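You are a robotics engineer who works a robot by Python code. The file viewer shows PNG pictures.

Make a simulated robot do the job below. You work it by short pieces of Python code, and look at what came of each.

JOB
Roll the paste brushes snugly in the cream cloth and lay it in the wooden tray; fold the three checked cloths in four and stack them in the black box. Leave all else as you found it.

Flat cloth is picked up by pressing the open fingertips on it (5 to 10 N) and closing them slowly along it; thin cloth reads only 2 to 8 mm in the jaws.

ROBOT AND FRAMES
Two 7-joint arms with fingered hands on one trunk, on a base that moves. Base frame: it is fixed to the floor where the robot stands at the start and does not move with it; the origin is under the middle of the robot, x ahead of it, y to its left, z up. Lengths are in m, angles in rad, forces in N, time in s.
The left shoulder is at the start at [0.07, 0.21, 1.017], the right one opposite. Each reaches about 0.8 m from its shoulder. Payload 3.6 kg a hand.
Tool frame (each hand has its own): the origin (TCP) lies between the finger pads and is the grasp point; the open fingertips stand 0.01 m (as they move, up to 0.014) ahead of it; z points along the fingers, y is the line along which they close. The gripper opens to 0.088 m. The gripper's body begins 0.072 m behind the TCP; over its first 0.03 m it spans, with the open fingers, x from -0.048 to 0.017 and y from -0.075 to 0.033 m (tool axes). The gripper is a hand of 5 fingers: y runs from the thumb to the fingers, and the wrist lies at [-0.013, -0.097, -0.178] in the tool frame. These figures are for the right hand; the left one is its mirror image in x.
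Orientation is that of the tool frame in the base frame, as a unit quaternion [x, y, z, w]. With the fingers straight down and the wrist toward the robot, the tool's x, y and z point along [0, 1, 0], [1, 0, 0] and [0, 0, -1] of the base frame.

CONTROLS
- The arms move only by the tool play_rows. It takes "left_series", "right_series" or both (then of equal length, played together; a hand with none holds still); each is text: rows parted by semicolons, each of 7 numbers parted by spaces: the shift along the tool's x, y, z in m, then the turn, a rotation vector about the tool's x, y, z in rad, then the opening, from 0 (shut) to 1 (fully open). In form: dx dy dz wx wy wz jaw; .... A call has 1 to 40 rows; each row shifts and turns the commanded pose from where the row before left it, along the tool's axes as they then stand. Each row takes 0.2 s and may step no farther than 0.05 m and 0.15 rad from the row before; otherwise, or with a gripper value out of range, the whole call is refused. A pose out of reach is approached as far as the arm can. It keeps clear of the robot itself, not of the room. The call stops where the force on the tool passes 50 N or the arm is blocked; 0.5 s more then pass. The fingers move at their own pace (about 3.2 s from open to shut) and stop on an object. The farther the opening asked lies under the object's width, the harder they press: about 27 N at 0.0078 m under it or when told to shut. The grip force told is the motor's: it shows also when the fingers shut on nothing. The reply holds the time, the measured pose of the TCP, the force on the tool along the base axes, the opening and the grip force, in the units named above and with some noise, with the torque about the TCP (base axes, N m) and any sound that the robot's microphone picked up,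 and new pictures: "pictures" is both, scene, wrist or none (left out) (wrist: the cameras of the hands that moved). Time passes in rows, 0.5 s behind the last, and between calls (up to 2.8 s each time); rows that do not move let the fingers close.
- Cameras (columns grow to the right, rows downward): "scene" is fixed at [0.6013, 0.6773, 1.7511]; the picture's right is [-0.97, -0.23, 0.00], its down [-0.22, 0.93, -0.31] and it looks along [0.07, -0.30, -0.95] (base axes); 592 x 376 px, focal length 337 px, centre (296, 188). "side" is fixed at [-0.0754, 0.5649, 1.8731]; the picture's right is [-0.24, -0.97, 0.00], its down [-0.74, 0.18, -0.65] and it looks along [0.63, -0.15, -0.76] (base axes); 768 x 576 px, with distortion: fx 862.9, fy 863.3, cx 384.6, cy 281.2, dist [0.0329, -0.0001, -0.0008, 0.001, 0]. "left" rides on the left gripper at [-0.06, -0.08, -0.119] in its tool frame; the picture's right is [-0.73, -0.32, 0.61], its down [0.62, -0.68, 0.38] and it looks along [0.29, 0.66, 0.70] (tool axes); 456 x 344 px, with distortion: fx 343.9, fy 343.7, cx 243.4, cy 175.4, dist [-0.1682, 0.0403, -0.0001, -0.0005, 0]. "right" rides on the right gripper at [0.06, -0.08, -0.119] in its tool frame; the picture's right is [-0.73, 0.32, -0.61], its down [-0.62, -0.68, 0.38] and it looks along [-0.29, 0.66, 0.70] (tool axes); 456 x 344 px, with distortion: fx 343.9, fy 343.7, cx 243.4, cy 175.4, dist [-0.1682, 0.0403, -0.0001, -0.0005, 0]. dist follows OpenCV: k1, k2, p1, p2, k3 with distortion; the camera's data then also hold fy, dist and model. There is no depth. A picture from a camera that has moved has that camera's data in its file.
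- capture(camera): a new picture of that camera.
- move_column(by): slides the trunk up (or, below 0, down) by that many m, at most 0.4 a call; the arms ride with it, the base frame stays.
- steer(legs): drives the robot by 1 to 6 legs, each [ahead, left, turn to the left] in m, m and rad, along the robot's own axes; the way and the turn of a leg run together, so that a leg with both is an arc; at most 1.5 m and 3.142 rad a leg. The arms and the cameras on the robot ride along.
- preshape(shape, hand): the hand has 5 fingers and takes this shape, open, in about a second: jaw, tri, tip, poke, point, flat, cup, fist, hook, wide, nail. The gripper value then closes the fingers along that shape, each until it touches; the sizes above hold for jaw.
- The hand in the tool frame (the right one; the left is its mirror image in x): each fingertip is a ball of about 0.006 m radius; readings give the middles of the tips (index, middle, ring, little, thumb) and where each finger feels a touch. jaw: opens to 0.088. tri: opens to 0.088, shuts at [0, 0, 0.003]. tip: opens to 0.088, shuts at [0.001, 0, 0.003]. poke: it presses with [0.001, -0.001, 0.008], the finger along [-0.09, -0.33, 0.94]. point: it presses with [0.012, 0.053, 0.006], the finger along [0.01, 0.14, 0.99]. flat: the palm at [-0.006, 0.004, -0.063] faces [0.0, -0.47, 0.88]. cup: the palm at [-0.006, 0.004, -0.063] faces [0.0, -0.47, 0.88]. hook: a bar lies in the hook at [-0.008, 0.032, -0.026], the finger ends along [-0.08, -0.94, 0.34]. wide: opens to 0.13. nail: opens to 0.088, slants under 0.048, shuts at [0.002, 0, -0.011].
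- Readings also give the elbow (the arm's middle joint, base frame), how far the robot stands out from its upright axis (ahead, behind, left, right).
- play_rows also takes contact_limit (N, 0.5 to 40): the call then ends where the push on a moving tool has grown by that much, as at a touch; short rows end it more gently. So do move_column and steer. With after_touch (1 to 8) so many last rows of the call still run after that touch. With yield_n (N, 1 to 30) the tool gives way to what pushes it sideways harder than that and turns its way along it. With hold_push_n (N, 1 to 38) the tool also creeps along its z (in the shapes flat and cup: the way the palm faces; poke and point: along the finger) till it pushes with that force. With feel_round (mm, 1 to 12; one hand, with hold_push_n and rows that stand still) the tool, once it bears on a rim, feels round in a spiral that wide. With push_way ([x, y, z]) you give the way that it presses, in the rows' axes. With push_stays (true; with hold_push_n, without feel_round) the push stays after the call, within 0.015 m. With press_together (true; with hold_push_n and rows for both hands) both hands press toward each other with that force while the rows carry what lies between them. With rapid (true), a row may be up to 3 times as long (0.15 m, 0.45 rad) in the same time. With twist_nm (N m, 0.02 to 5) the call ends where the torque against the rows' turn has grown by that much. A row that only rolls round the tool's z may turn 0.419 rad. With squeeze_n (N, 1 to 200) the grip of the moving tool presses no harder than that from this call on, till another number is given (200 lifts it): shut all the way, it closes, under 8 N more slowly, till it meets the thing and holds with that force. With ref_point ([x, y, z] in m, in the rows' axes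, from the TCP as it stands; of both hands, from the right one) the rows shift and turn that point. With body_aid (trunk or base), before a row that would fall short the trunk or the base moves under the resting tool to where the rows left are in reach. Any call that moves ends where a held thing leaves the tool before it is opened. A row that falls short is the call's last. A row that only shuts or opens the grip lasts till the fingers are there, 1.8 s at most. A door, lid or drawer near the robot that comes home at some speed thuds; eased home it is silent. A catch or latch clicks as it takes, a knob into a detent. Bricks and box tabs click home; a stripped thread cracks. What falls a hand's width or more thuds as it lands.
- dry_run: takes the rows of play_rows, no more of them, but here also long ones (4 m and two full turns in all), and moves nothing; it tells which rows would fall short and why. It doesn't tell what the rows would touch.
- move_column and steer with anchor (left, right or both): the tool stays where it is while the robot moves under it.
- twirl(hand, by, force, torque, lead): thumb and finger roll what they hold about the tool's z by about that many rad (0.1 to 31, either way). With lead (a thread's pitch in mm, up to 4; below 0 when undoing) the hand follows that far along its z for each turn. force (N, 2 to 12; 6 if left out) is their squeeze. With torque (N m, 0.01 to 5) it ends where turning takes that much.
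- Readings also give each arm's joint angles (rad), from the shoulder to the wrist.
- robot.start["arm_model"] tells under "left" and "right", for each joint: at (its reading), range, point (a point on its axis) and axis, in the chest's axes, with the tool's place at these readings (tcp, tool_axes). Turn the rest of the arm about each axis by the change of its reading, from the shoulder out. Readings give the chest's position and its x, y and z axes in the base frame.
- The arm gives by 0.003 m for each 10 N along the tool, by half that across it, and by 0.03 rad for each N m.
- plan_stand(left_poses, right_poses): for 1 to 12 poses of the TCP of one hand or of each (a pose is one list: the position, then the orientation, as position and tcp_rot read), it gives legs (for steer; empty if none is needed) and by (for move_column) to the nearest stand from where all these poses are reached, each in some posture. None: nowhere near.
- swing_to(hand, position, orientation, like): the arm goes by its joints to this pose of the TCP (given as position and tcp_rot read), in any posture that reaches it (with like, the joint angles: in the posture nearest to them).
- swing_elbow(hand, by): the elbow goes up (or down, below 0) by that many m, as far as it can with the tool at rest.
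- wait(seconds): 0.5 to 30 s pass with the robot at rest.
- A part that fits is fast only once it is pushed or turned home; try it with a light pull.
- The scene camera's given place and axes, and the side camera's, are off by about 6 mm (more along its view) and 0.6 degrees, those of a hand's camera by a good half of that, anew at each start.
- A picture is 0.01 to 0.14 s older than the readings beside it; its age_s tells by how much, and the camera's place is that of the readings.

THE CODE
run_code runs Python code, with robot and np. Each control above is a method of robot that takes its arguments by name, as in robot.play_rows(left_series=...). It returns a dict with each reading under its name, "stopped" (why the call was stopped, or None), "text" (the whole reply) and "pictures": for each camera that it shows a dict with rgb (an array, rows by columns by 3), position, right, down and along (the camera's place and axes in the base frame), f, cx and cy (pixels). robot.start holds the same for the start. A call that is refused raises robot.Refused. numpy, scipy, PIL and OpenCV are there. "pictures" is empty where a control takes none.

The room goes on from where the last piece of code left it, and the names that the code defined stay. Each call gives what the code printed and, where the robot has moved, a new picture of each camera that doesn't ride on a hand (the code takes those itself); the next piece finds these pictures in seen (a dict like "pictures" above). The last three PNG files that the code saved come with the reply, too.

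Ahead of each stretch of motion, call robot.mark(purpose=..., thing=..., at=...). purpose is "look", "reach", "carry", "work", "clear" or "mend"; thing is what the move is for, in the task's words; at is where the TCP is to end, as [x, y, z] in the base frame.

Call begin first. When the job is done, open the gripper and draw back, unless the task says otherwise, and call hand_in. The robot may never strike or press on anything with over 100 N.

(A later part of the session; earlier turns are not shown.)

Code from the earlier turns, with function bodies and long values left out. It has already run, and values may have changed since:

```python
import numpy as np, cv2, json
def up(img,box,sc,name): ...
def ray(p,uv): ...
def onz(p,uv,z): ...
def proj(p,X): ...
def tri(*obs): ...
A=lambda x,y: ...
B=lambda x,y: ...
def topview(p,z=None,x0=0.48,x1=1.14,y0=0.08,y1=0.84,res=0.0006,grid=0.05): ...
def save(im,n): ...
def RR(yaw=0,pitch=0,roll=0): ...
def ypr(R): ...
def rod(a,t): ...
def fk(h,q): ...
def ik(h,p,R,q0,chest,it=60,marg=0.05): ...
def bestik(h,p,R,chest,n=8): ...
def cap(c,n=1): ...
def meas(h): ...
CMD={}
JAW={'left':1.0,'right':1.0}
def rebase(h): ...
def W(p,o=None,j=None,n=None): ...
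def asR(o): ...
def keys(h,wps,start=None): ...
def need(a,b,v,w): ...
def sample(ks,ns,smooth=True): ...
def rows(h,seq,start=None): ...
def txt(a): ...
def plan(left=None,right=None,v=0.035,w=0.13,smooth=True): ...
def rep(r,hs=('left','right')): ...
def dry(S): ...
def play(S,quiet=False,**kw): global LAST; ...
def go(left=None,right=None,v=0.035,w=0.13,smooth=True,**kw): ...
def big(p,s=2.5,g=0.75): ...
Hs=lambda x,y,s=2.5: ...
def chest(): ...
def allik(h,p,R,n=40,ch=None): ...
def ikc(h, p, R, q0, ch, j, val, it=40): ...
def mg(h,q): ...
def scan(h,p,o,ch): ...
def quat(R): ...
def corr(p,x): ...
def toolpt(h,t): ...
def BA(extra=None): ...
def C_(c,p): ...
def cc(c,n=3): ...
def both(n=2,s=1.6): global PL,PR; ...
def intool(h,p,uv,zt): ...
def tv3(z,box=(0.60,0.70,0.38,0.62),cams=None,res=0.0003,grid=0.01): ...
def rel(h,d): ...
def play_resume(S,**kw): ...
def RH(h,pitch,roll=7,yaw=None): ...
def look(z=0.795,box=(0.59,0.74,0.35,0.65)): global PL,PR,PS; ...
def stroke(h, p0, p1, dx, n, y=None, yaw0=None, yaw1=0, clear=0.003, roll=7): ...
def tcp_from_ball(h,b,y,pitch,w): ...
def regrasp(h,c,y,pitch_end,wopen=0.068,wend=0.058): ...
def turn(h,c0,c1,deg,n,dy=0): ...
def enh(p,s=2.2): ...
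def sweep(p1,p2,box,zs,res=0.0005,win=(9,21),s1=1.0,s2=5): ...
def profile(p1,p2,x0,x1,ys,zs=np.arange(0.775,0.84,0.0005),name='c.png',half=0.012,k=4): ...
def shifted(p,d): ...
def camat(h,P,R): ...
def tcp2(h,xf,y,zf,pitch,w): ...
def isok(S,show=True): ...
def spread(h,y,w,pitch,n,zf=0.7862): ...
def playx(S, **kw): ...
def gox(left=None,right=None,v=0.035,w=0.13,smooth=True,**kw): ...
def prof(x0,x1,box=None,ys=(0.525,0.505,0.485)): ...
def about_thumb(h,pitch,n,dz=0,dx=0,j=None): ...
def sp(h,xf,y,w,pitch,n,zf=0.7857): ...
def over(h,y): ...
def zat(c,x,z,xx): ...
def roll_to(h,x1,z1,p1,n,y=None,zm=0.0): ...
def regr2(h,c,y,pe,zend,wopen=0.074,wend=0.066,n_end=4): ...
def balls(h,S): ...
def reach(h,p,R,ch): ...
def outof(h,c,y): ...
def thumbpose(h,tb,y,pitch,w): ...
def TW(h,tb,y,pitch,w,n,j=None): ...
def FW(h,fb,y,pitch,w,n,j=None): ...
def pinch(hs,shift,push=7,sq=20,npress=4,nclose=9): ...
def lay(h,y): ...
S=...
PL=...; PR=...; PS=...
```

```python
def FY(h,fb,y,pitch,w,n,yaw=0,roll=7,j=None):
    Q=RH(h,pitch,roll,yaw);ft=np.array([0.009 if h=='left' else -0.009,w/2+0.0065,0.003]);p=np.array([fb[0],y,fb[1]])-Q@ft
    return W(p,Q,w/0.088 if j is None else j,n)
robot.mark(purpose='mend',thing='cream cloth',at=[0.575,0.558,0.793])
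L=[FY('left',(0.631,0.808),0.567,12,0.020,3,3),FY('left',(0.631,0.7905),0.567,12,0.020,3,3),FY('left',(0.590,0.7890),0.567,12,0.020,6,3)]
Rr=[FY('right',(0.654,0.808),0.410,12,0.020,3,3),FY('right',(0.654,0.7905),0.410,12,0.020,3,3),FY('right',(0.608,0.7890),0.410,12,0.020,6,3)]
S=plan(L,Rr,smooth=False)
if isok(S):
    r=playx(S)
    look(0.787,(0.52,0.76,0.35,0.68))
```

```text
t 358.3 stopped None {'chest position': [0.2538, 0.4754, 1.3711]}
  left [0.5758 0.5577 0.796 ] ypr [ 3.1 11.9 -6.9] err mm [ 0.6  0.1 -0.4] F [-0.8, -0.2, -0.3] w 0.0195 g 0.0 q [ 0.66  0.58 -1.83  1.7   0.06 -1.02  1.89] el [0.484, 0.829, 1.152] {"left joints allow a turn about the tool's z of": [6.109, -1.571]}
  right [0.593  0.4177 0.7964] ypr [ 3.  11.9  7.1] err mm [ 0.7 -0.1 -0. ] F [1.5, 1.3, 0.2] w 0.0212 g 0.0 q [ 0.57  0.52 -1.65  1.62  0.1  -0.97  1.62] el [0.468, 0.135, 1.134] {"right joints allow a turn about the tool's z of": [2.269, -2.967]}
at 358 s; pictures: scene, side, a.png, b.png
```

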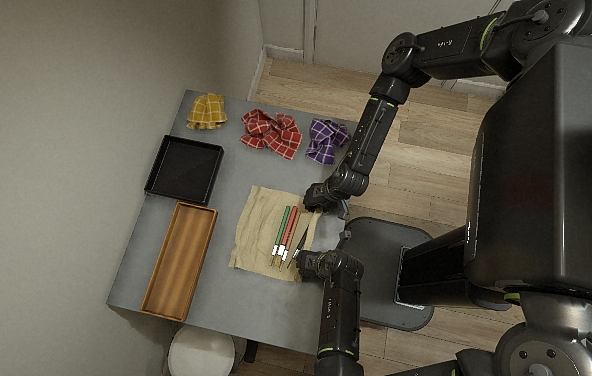

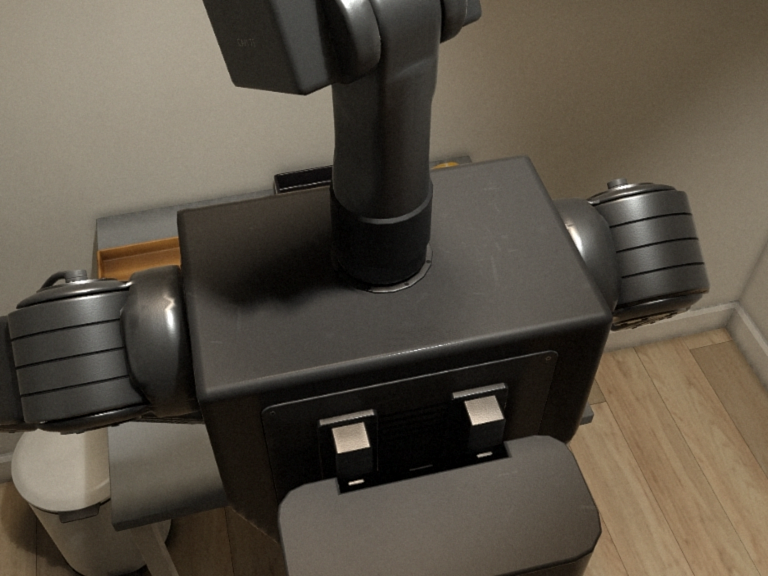

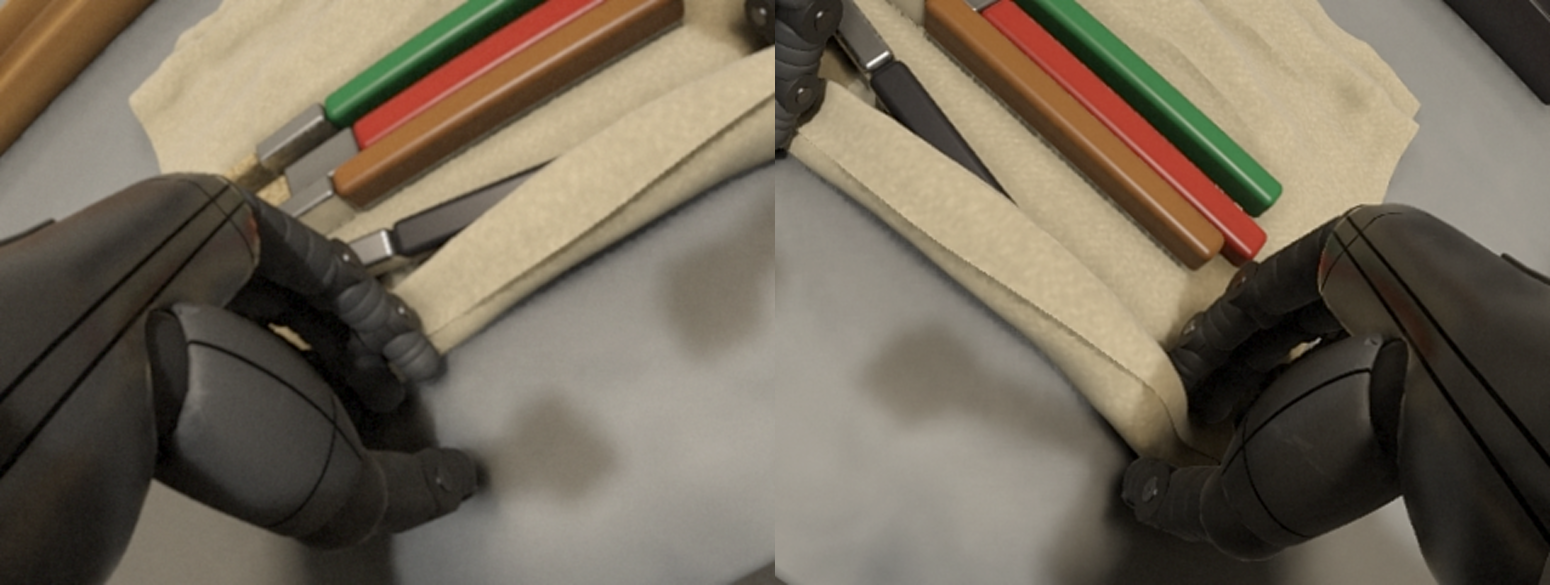

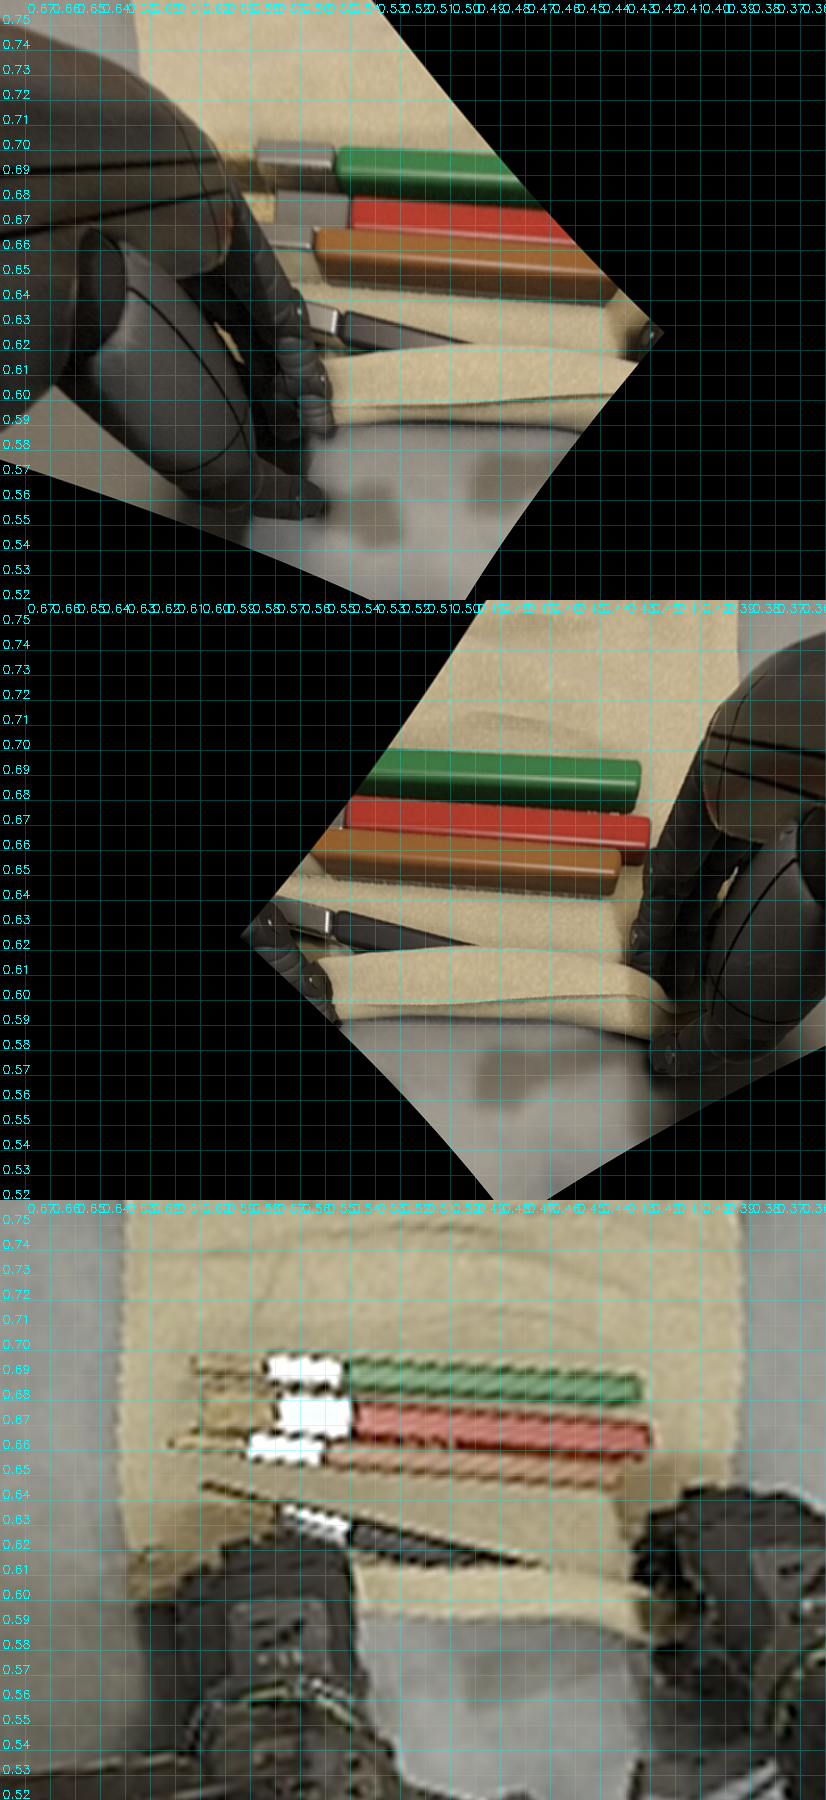

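```python
robot.mark(purpose='mend',thing='paste brushes',at=[0.633,0.566,0.82])
PLc=CMD['left'][0];PRc=CMD['right'][0]
L=[W(PLc+[0,0,0.022],None,None,2),W((0.620,0.564,0.826),RH('left',-5,3,-8),0.017/0.088,3),W((0.632,0.566,0.818),RH('left',-14,1,-13),0.017/0.088,3)]
Rr=[W(PRc+[0.003,0,0.022],None,0.026/0.088,2),W((0.630,0.410,0.838),RH('right',4,7,0),0.040/0.088,3),W((0.655,0.405,0.842),RH('right',0,7,-3),0.052/0.088,3)]
S=plan(L,Rr)
if isok(S):
    r=playx(S)
    PL,PR,PS=cc('left',2),cc('right',2),cc('scene',4)
    save(np.hstack([big(PL,1.7),big(PR,1.7)]),'a.png');save(tv3(0.797,(0.58,0.72,0.40,0.64),res=0.00025),'b.png')
```

```text
t 360.5 stopped None {'chest position': [0.2535, 0.4755, 1.3714]}
  left [0.6315 0.5667 0.8179] ypr [-13.  -14.1  -0.9] err mm [-0.5  0.7 -0.1] F [1.5, 0.0, -0.8] w 0.0168 g 0.1 q [ 0.64  0.61 -1.89  1.66 -0.54 -1.01  1.95] el [0.476, 0.838, 1.153] {"left joints allow a turn about the tool's z of": [4.014, -1.222]}
  right [0.6551 0.4053 0.8413] ypr [-3.3 -0.   7.2] err mm [ 0.1  0.3 -0.7] F [0.4, 0.2, -0.4] w 0.0504 g 0.1 q [ 0.59  0.56 -1.58  1.7  -0.08 -1.07  1.73] el [0.472, 0.125, 1.143] {"right joints allow a turn about the tool's z of": [0.524, -6.109]}
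at 361 s; pictures: scene, side, a.png, b.png
```

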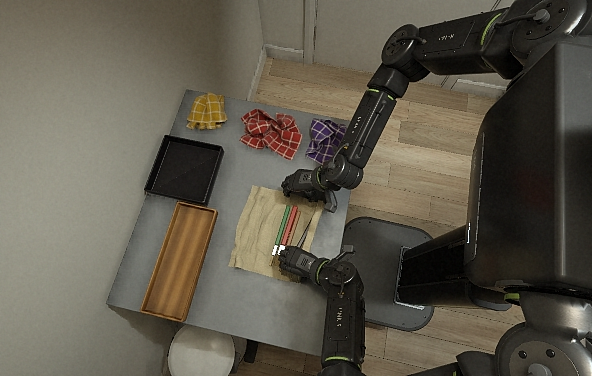

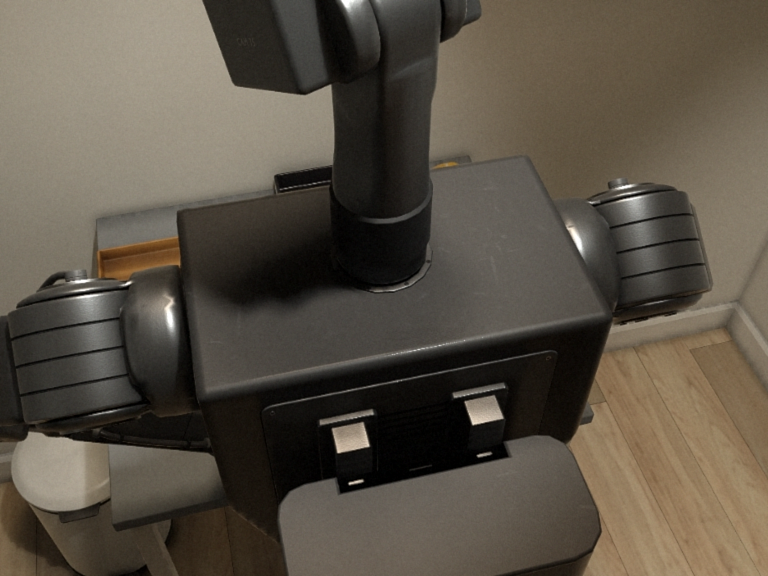

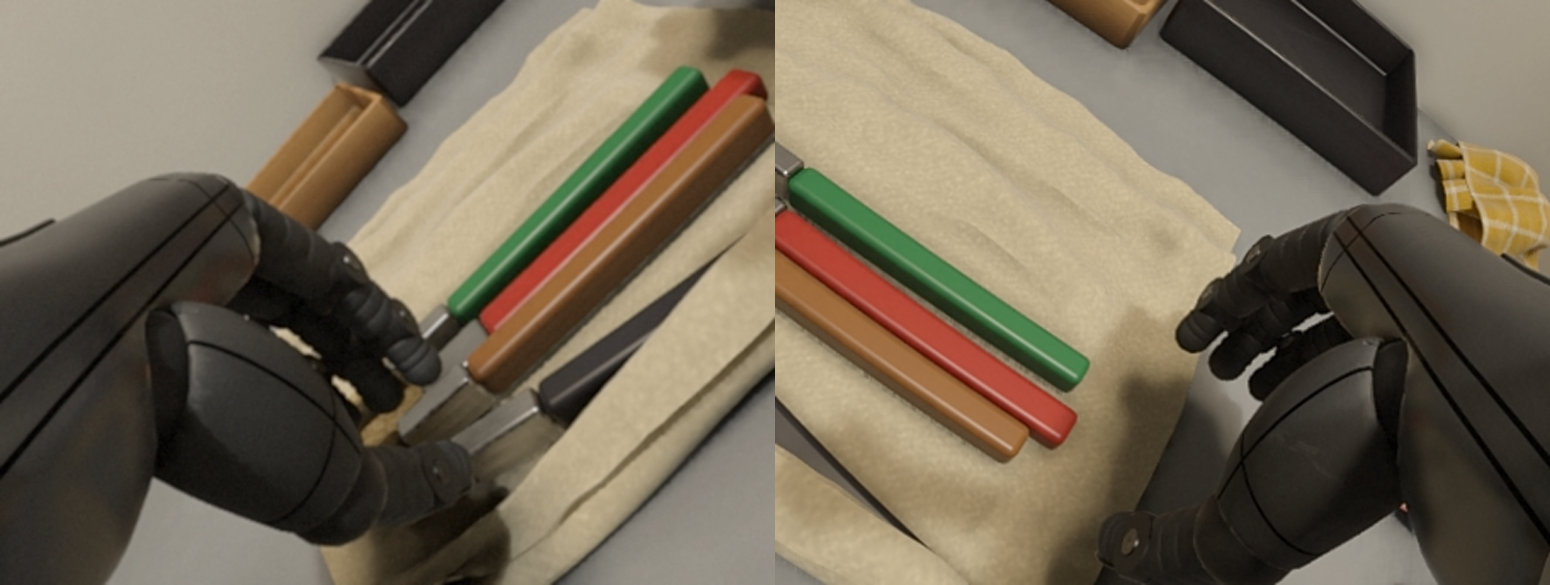

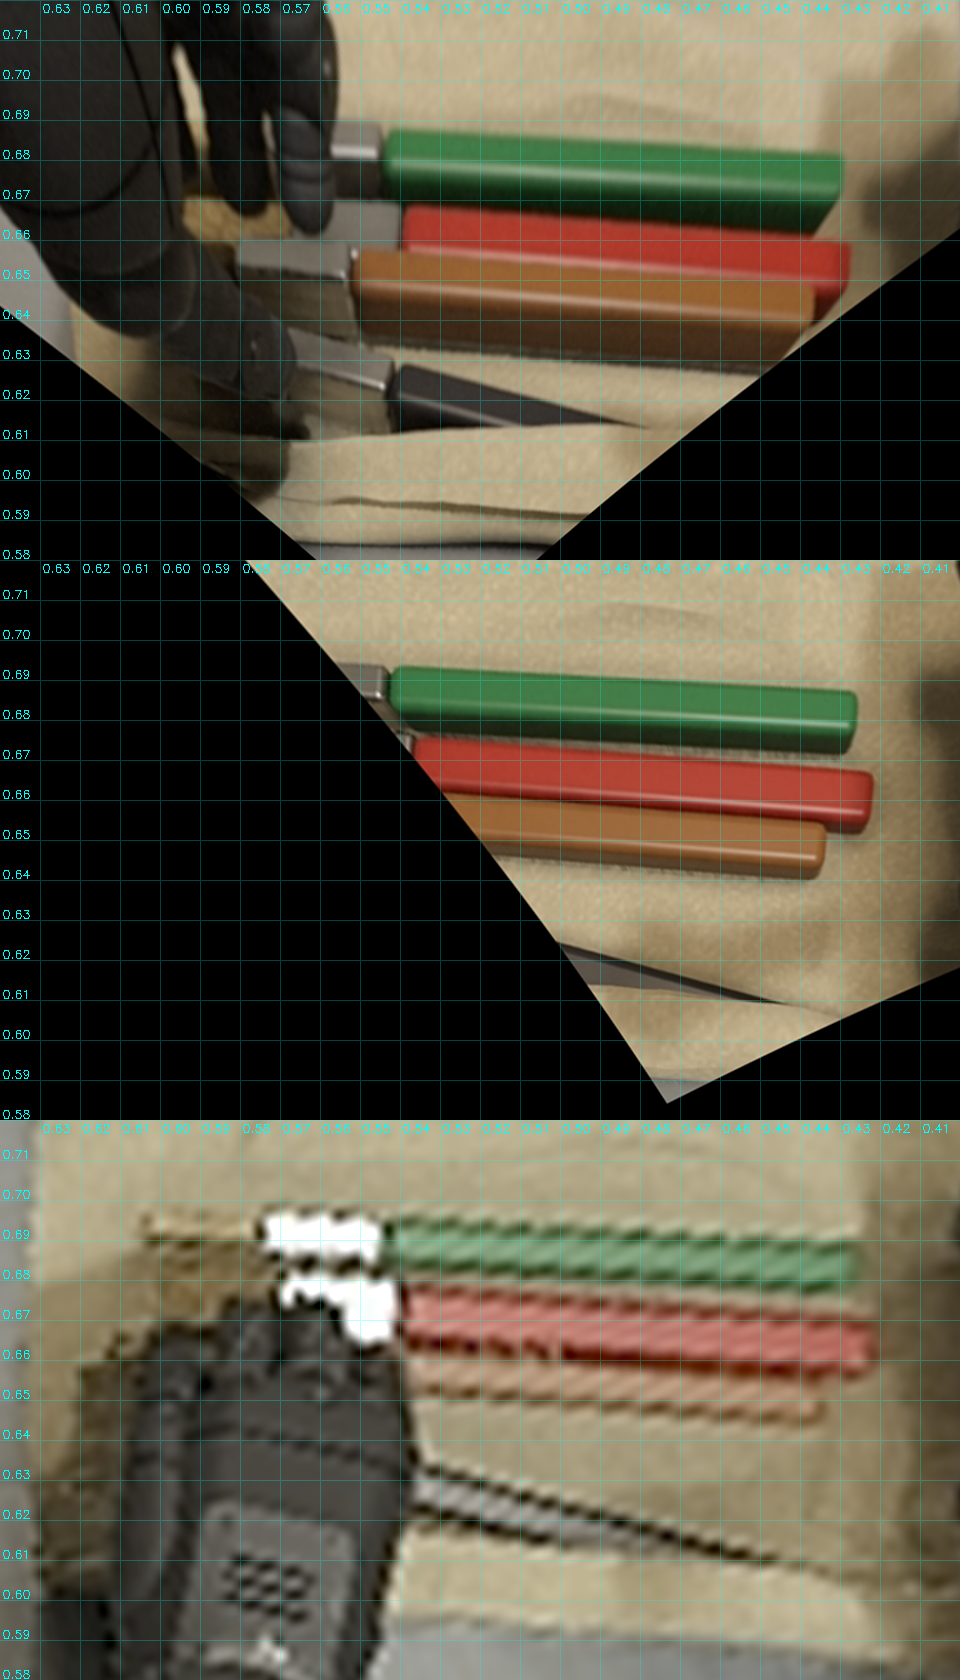

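```python
Q=RH('left',-8,1,-13)
S=plan(left=[W((0.6328,0.564,0.7935),Q,0.015/0.088,5),W(None,None,0.0,4)],smooth=False)
S['left']=S['left'][:5]+[(p,R,0.0) for p,R,j in S['left'][5:]]
r=playx(S,squeeze_n=10)
PL,PR,PS=cc('left',1),cc('right',1),cc('scene',1)
save(np.hstack([big(PL,1.7),big(PR,1.7)]),'a.png');print(r['left_fingertips'])
```

```text
t 363.4 stopped None {'chest position': [0.2535, 0.4753, 1.3721]}
  left [0.633  0.564  0.7934] ypr [-13.   -8.2  -1.1] err mm [ 0.2  0.  -0.1] F [0.7, 0.1, 1.3] w 0.005 g 9.3 q [ 0.67  0.56 -1.9   1.56 -0.41 -0.93  1.92] el [0.485, 0.823, 1.15] {'left_mean force': [0.38, 0.24, 1.44], 'left_touch': [[-0.0066, 0.0072, 0.0034], [0.0089, 0.0034, 0.0032], [0.0223, 0.0015, 0.0002], None, [-0.0015, -0.0058, 0.0032]], "left joints allow a turn about the tool's z of": [4.189, -0.873]}
[[-0.0046, 0.0097, 0.0036], [0.0098, 0.0089, 0.0031], [0.0229, 0.0069, -0.0003], [0.0352, 0.0045, -0.0104], [-0.0016, -0.0094, 0.0027]]
at 363 s; pictures: scene, side, a.png
```

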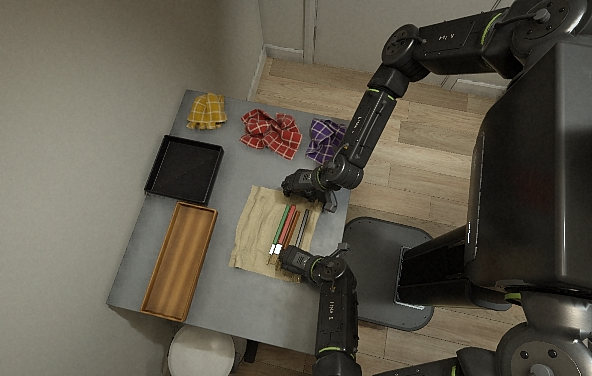

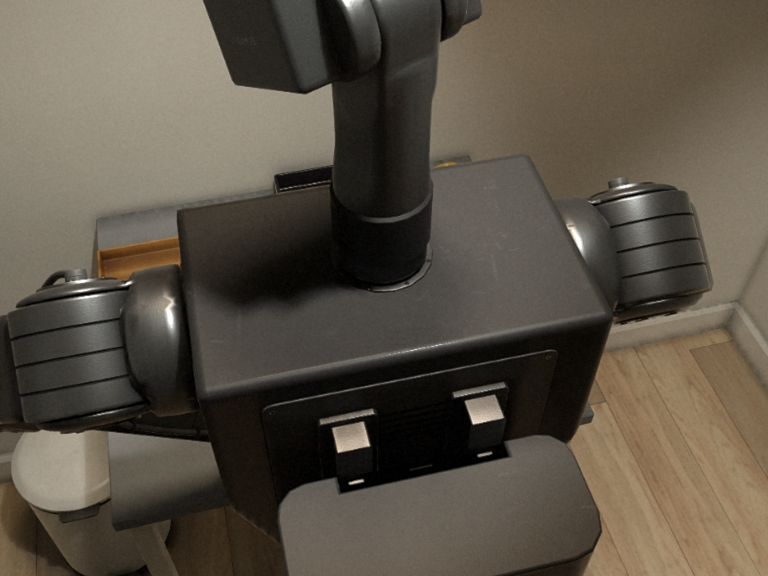

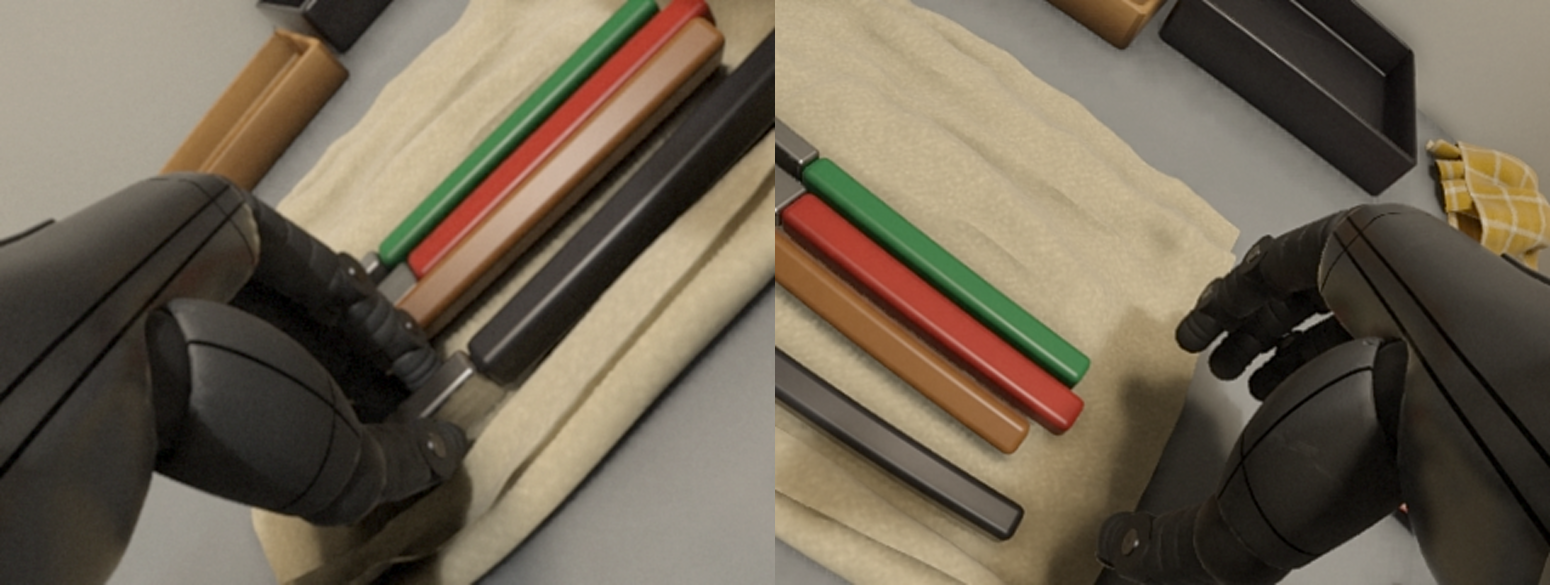

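```python
PL,PR,PS=cc('left',2),cc('right',2),cc('scene',4)
save(tv3(0.7945,(0.58,0.72,0.40,0.64),res=0.00025),'b.png')
```

```text
at 363 s; pictures: b.png
```

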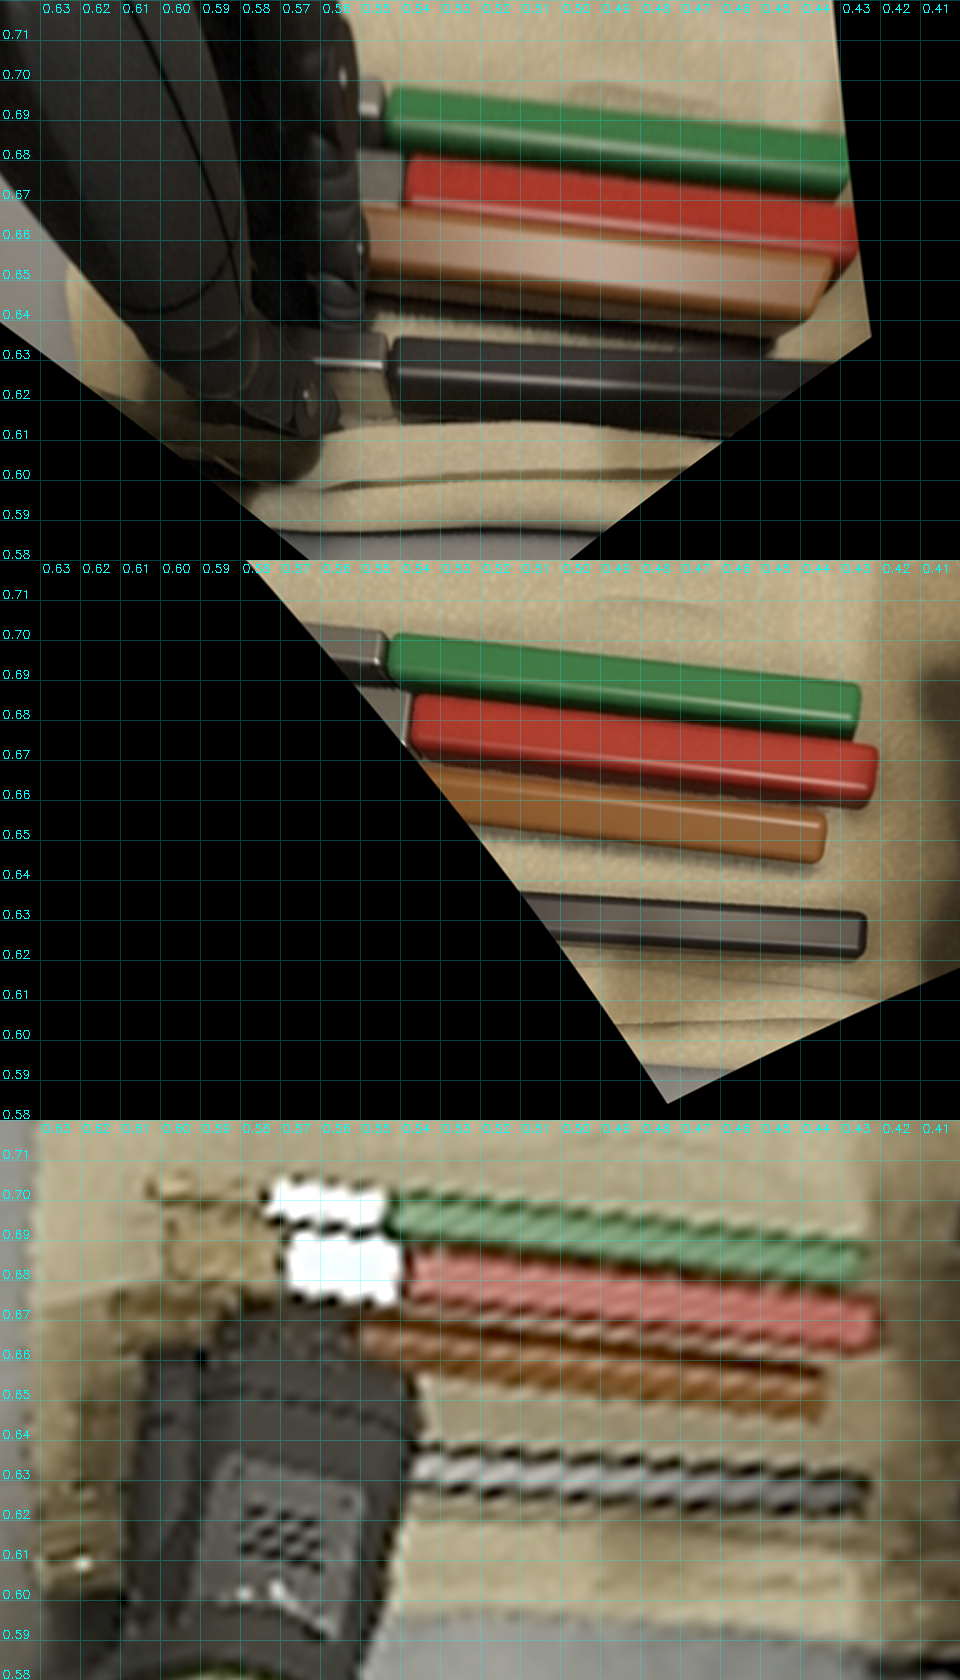

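```python
JAW['left']=0
P=CMD['left'][0]
S=plan(left=[W(P+[-0.001,0,0.012],None,0,2),W((0.645,0.564,0.822),RH('left',-8,1,-13),0,3),W((0.672,0.564,0.824),RH('left',-2,1,-13),0,3)])
r=play(S)
PL,PR,PS=cc('left',2),cc('right',2),cc('scene',6)
save(np.hstack([big(PL,1.7),big(PR,1.7)]),'a.png');save(tv3(0.792,(0.58,0.72,0.40,0.64),res=0.00025),'b.png');save(topview(PS,0.786,0.54,0.86,0.35,0.68,0.0004,0.01),'c.png')
```

```text
t 365.6 stopped None {'chest position': [0.2542, 0.4753, 1.3721]}
  left [0.6722 0.5642 0.8234] ypr [-13.1  -2.1  -0.8] err mm [ 0.2  0.2 -0.6] F [0.1, -0.2, -0.3] w 0.005 g 10.1 q [ 0.82  0.56 -1.9   1.6  -0.09 -0.88  1.73] el [0.517, 0.825, 1.179] {'left_touch': [[-0.0067, 0.0067, 0.004], [0.0092, 0.004, 0.0029], [0.0225, 0.0017, -0.0004], None, [-0.0009, -0.0058, 0.0023]], "left joints allow a turn about the tool's z of": [5.76, -1.745]}
at 366 s; pictures: scene, side, a.png, b.png, c.png
```

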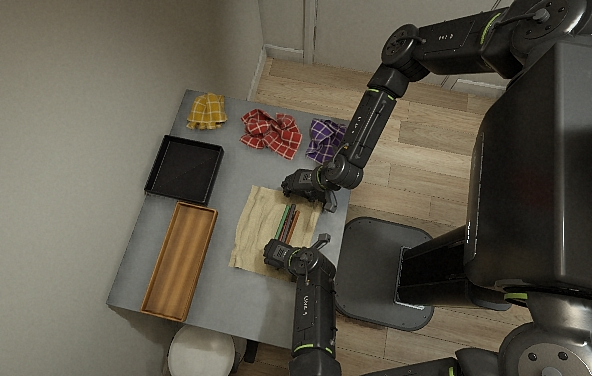

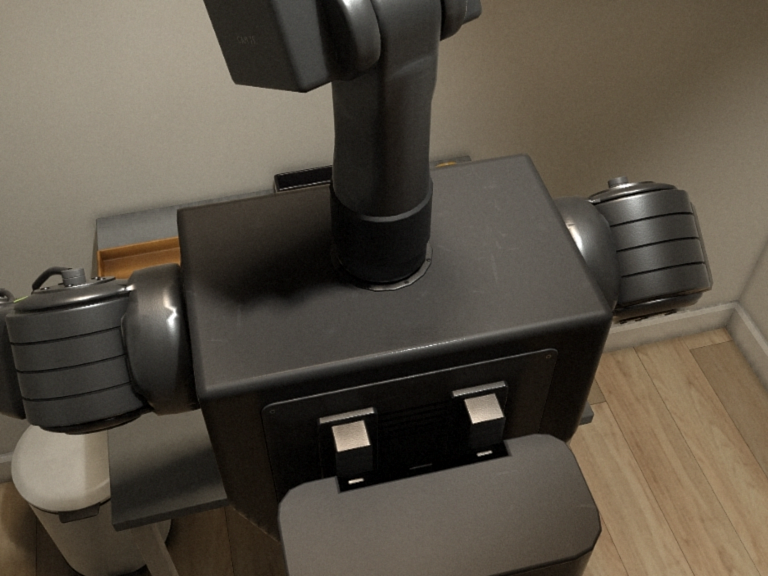

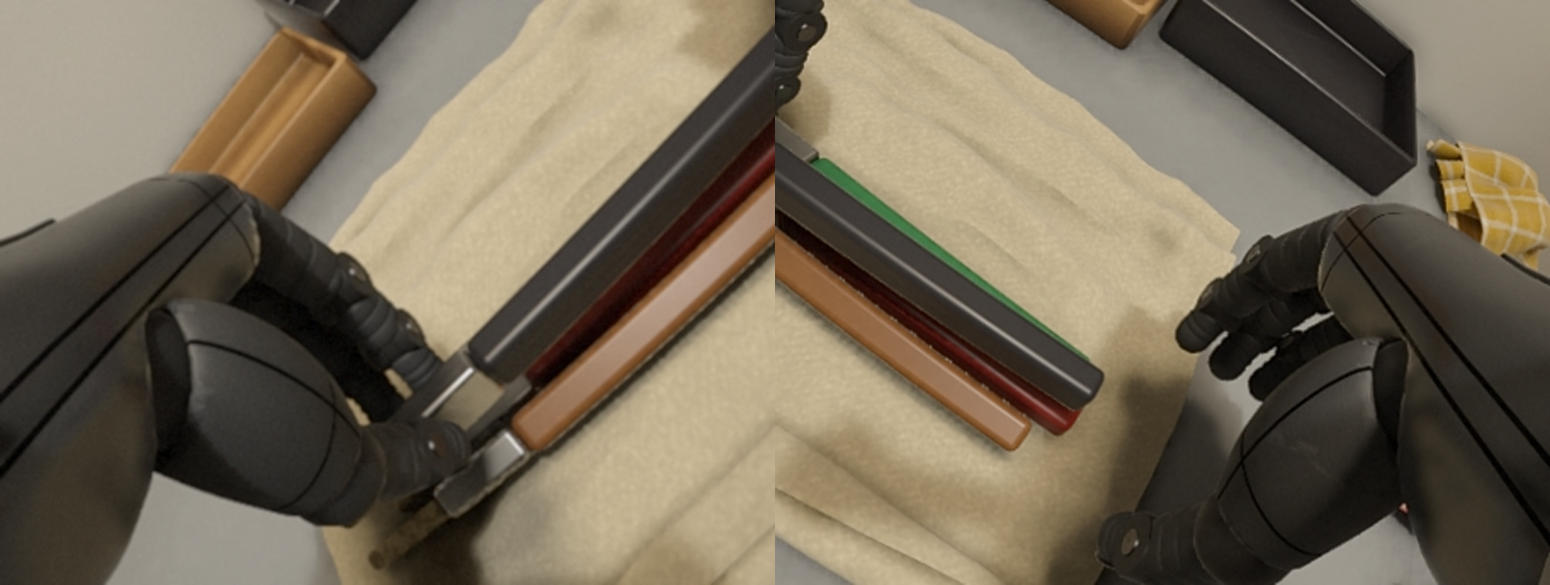

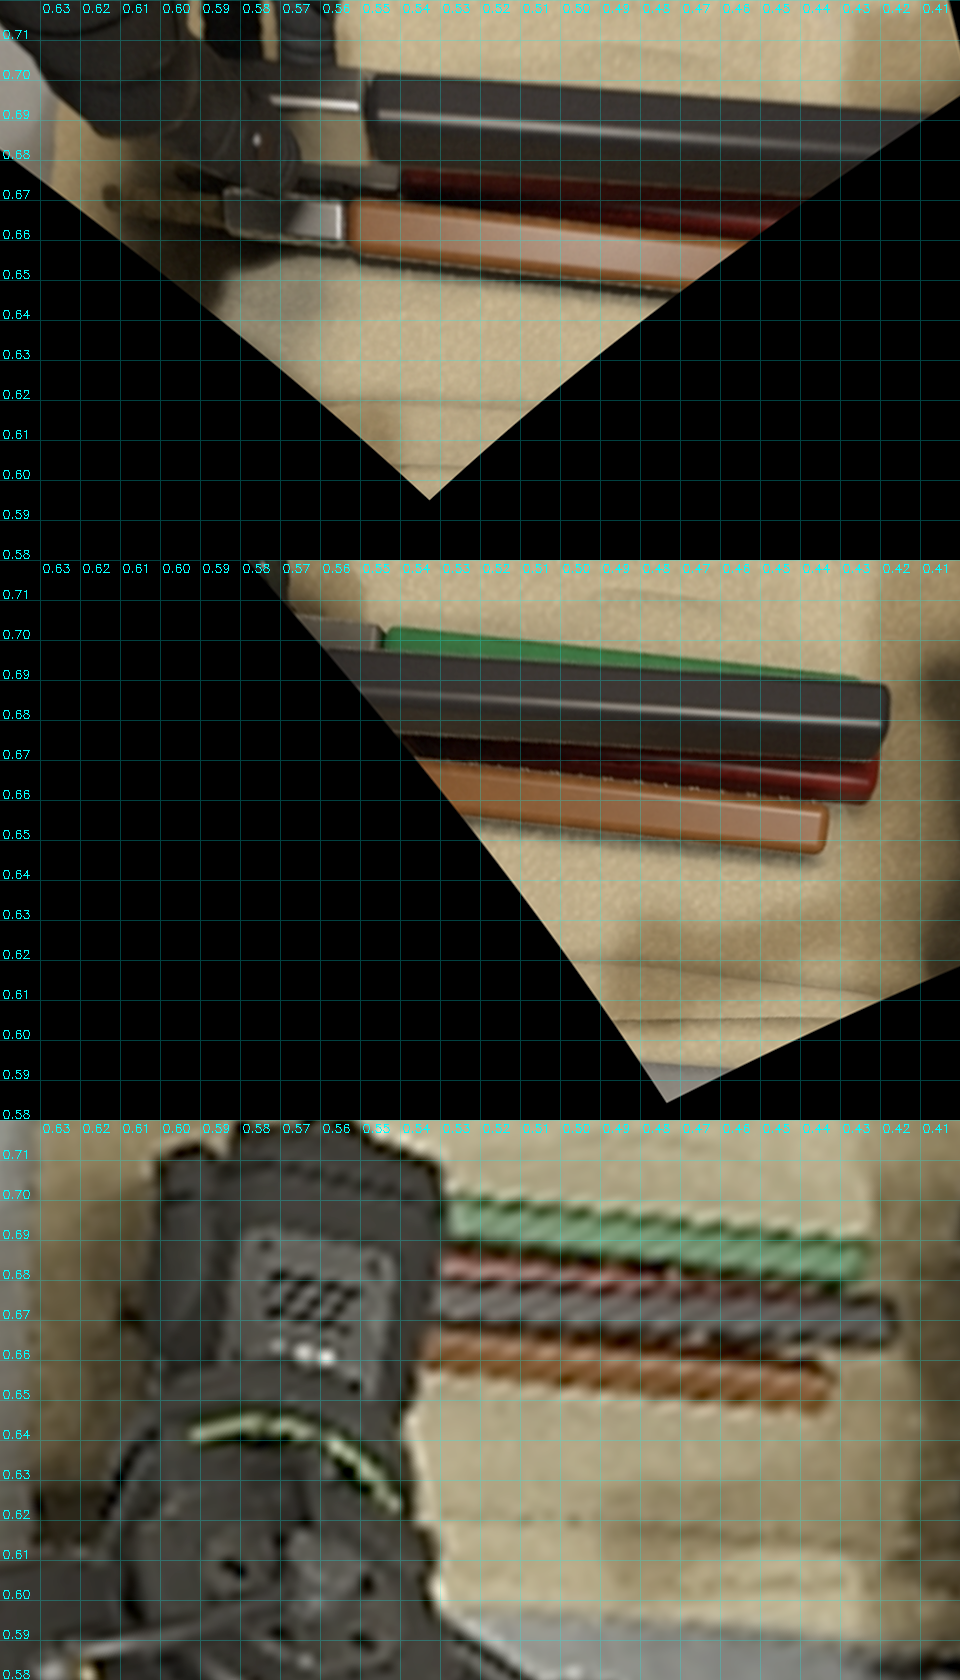

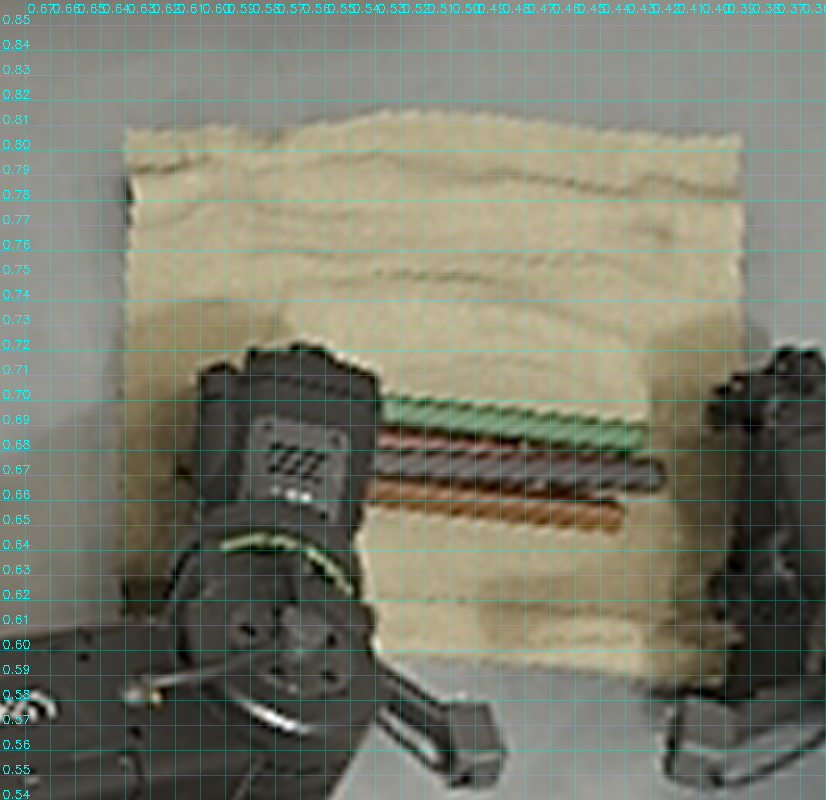

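```python
Q=RH('left',-2,1,-15.5)
L=[W((0.6815,0.566,0.815),Q,0,2),W((0.6825,0.566,0.8075),Q,0,3),W(None,None,0.016/0.088,3),W((0.6825,0.566,0.8105),Q,0.040/0.088,4)]
S=plan(left=L,smooth=False)
r=playx(S)
PL,PR,PS=cc('left',1),cc('right',1),cc('scene',2)
save(np.hstack([big(PL,1.7),big(PR,1.7)]),'a.png');save(tv3(0.796,(0.60,0.74,0.40,0.64),res=0.00025),'b.png')
```

```text
t 369.6 stopped None {'chest position': [0.254, 0.4754, 1.3721]}
  left [0.6818 0.5665 0.8104] ypr [-15.5  -2.   -1. ] err mm [-0.7  0.5 -0.1] F [-0.1, -0.2, -0.4] w 0.0391 g 0.0 q [ 0.82  0.55 -1.9   1.52 -0.1  -0.78  1.71] el [0.518, 0.82, 1.176] {"left joints allow a turn about the tool's z of": [2.793, -2.094]}
at 370 s; pictures: scene, side, a.png, b.png
```

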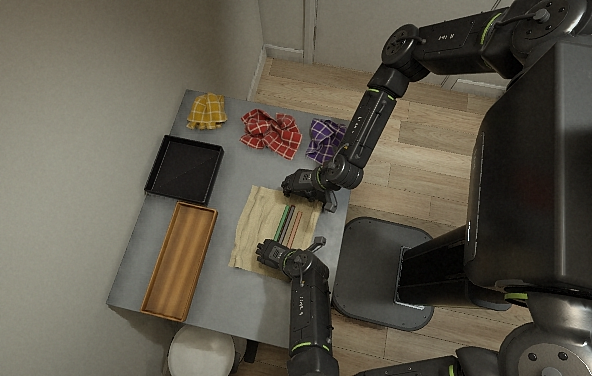

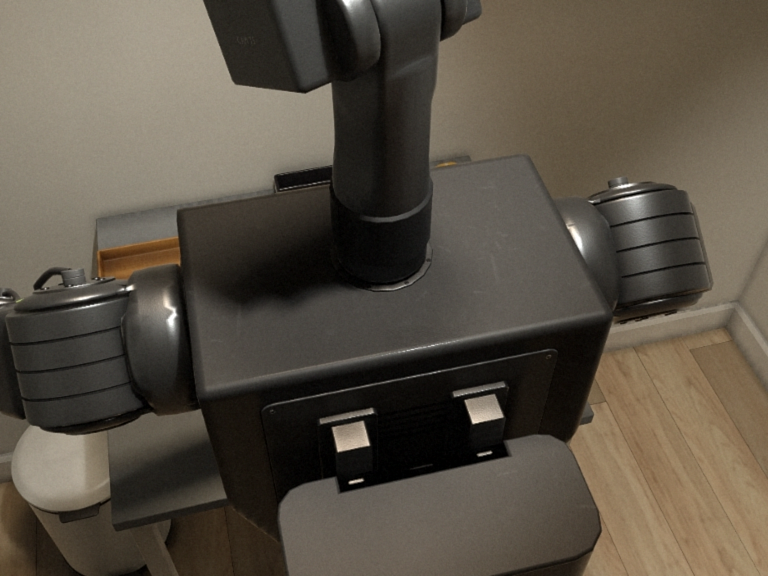

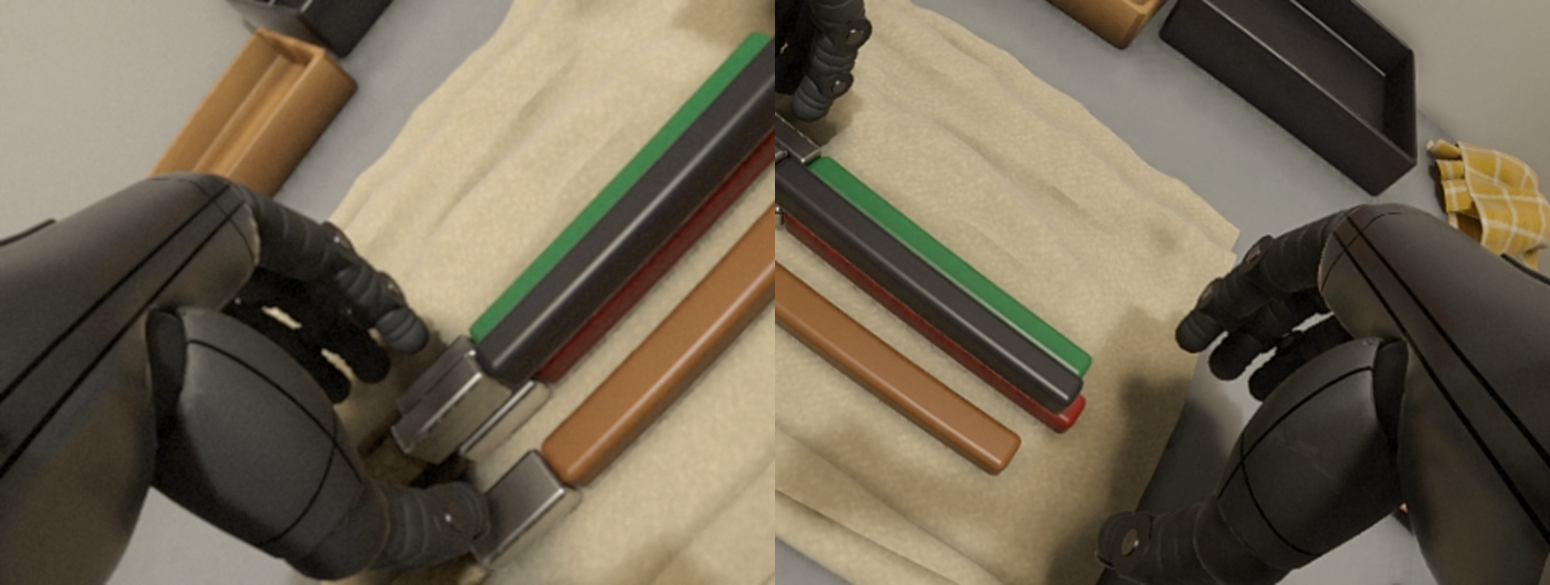

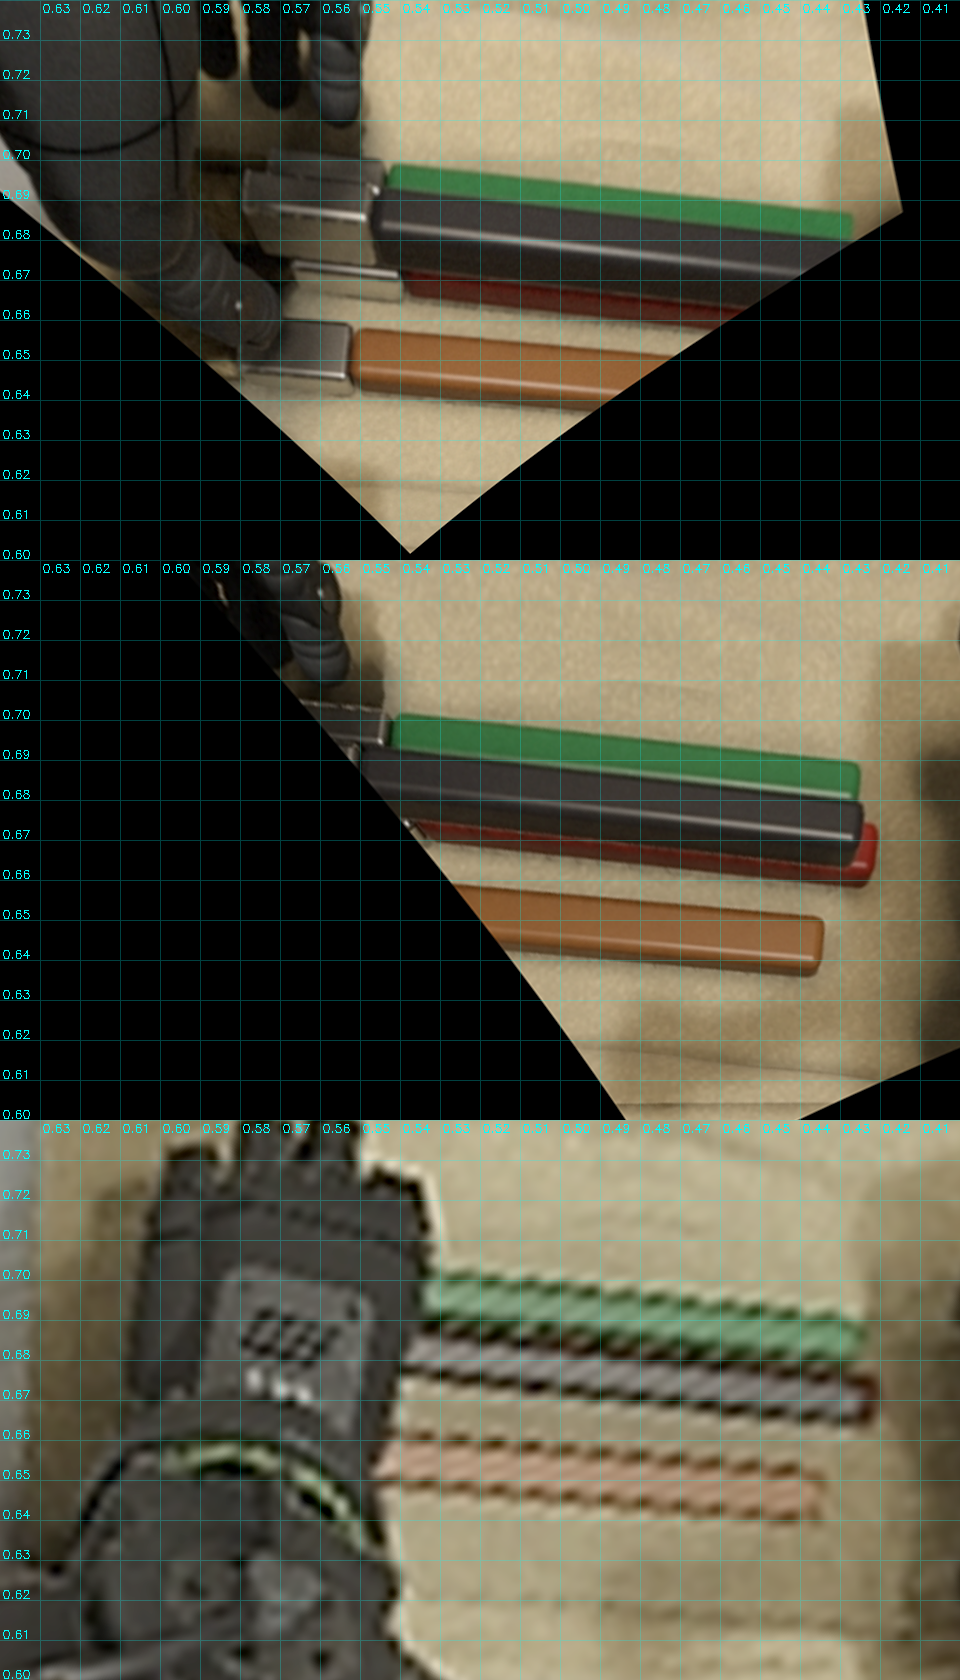

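```python
Q=RH('left',-1,1,-5.5)
L=[W((0.680,0.560,0.816),RH('left',-2,1,-12),0.054/0.088,2),W((0.674,0.520,0.812),Q,0.064/0.088,4),W((0.674,0.516,0.7925),Q,0.064/0.088,4),W((0.677,0.516,0.7920),Q,0.030/0.088,7),W(None,None,0.028/0.088,2)]
S=plan(left=L)
if isok(S):
    r=playx(S,squeeze_n=6)
    PL,PR,PS=cc('left',1),cc('right',1),cc('scene',2)
    save(np.hstack([big(PL,1.7),big(PR,1.7)]),'a.png');save(tv3(0.796,(0.60,0.74,0.40,0.64),res=0.00025),'b.png')
```

```text
t 394.2 stopped None {'chest position': [0.254, 0.475, 1.3714]}
  left [0.6773 0.5158 0.7918] ypr [-5.5 -1.4 -1.2] err mm [ 0.3 -0.2 -0.2] F [-0.2, -0.2, -0.6] w 0.0416 g 5.7 q [ 0.74  0.36 -1.86  1.38 -0.05 -0.95  1.81] el [0.518, 0.765, 1.148] {'left_mean force': [-0.1, -0.11, -0.7], 'left_touch': [[-0.0053, 0.0242, 0.0027], [0.0091, 0.0237, 0.0027], [0.0235, 0.0228, -0.0006], None, [0.0008, -0.0216, 0.003]], "left joints allow a turn about the tool's z of": [2.269, -0.349]}
at 396 s; pictures: scene, side, a.png, b.png
```

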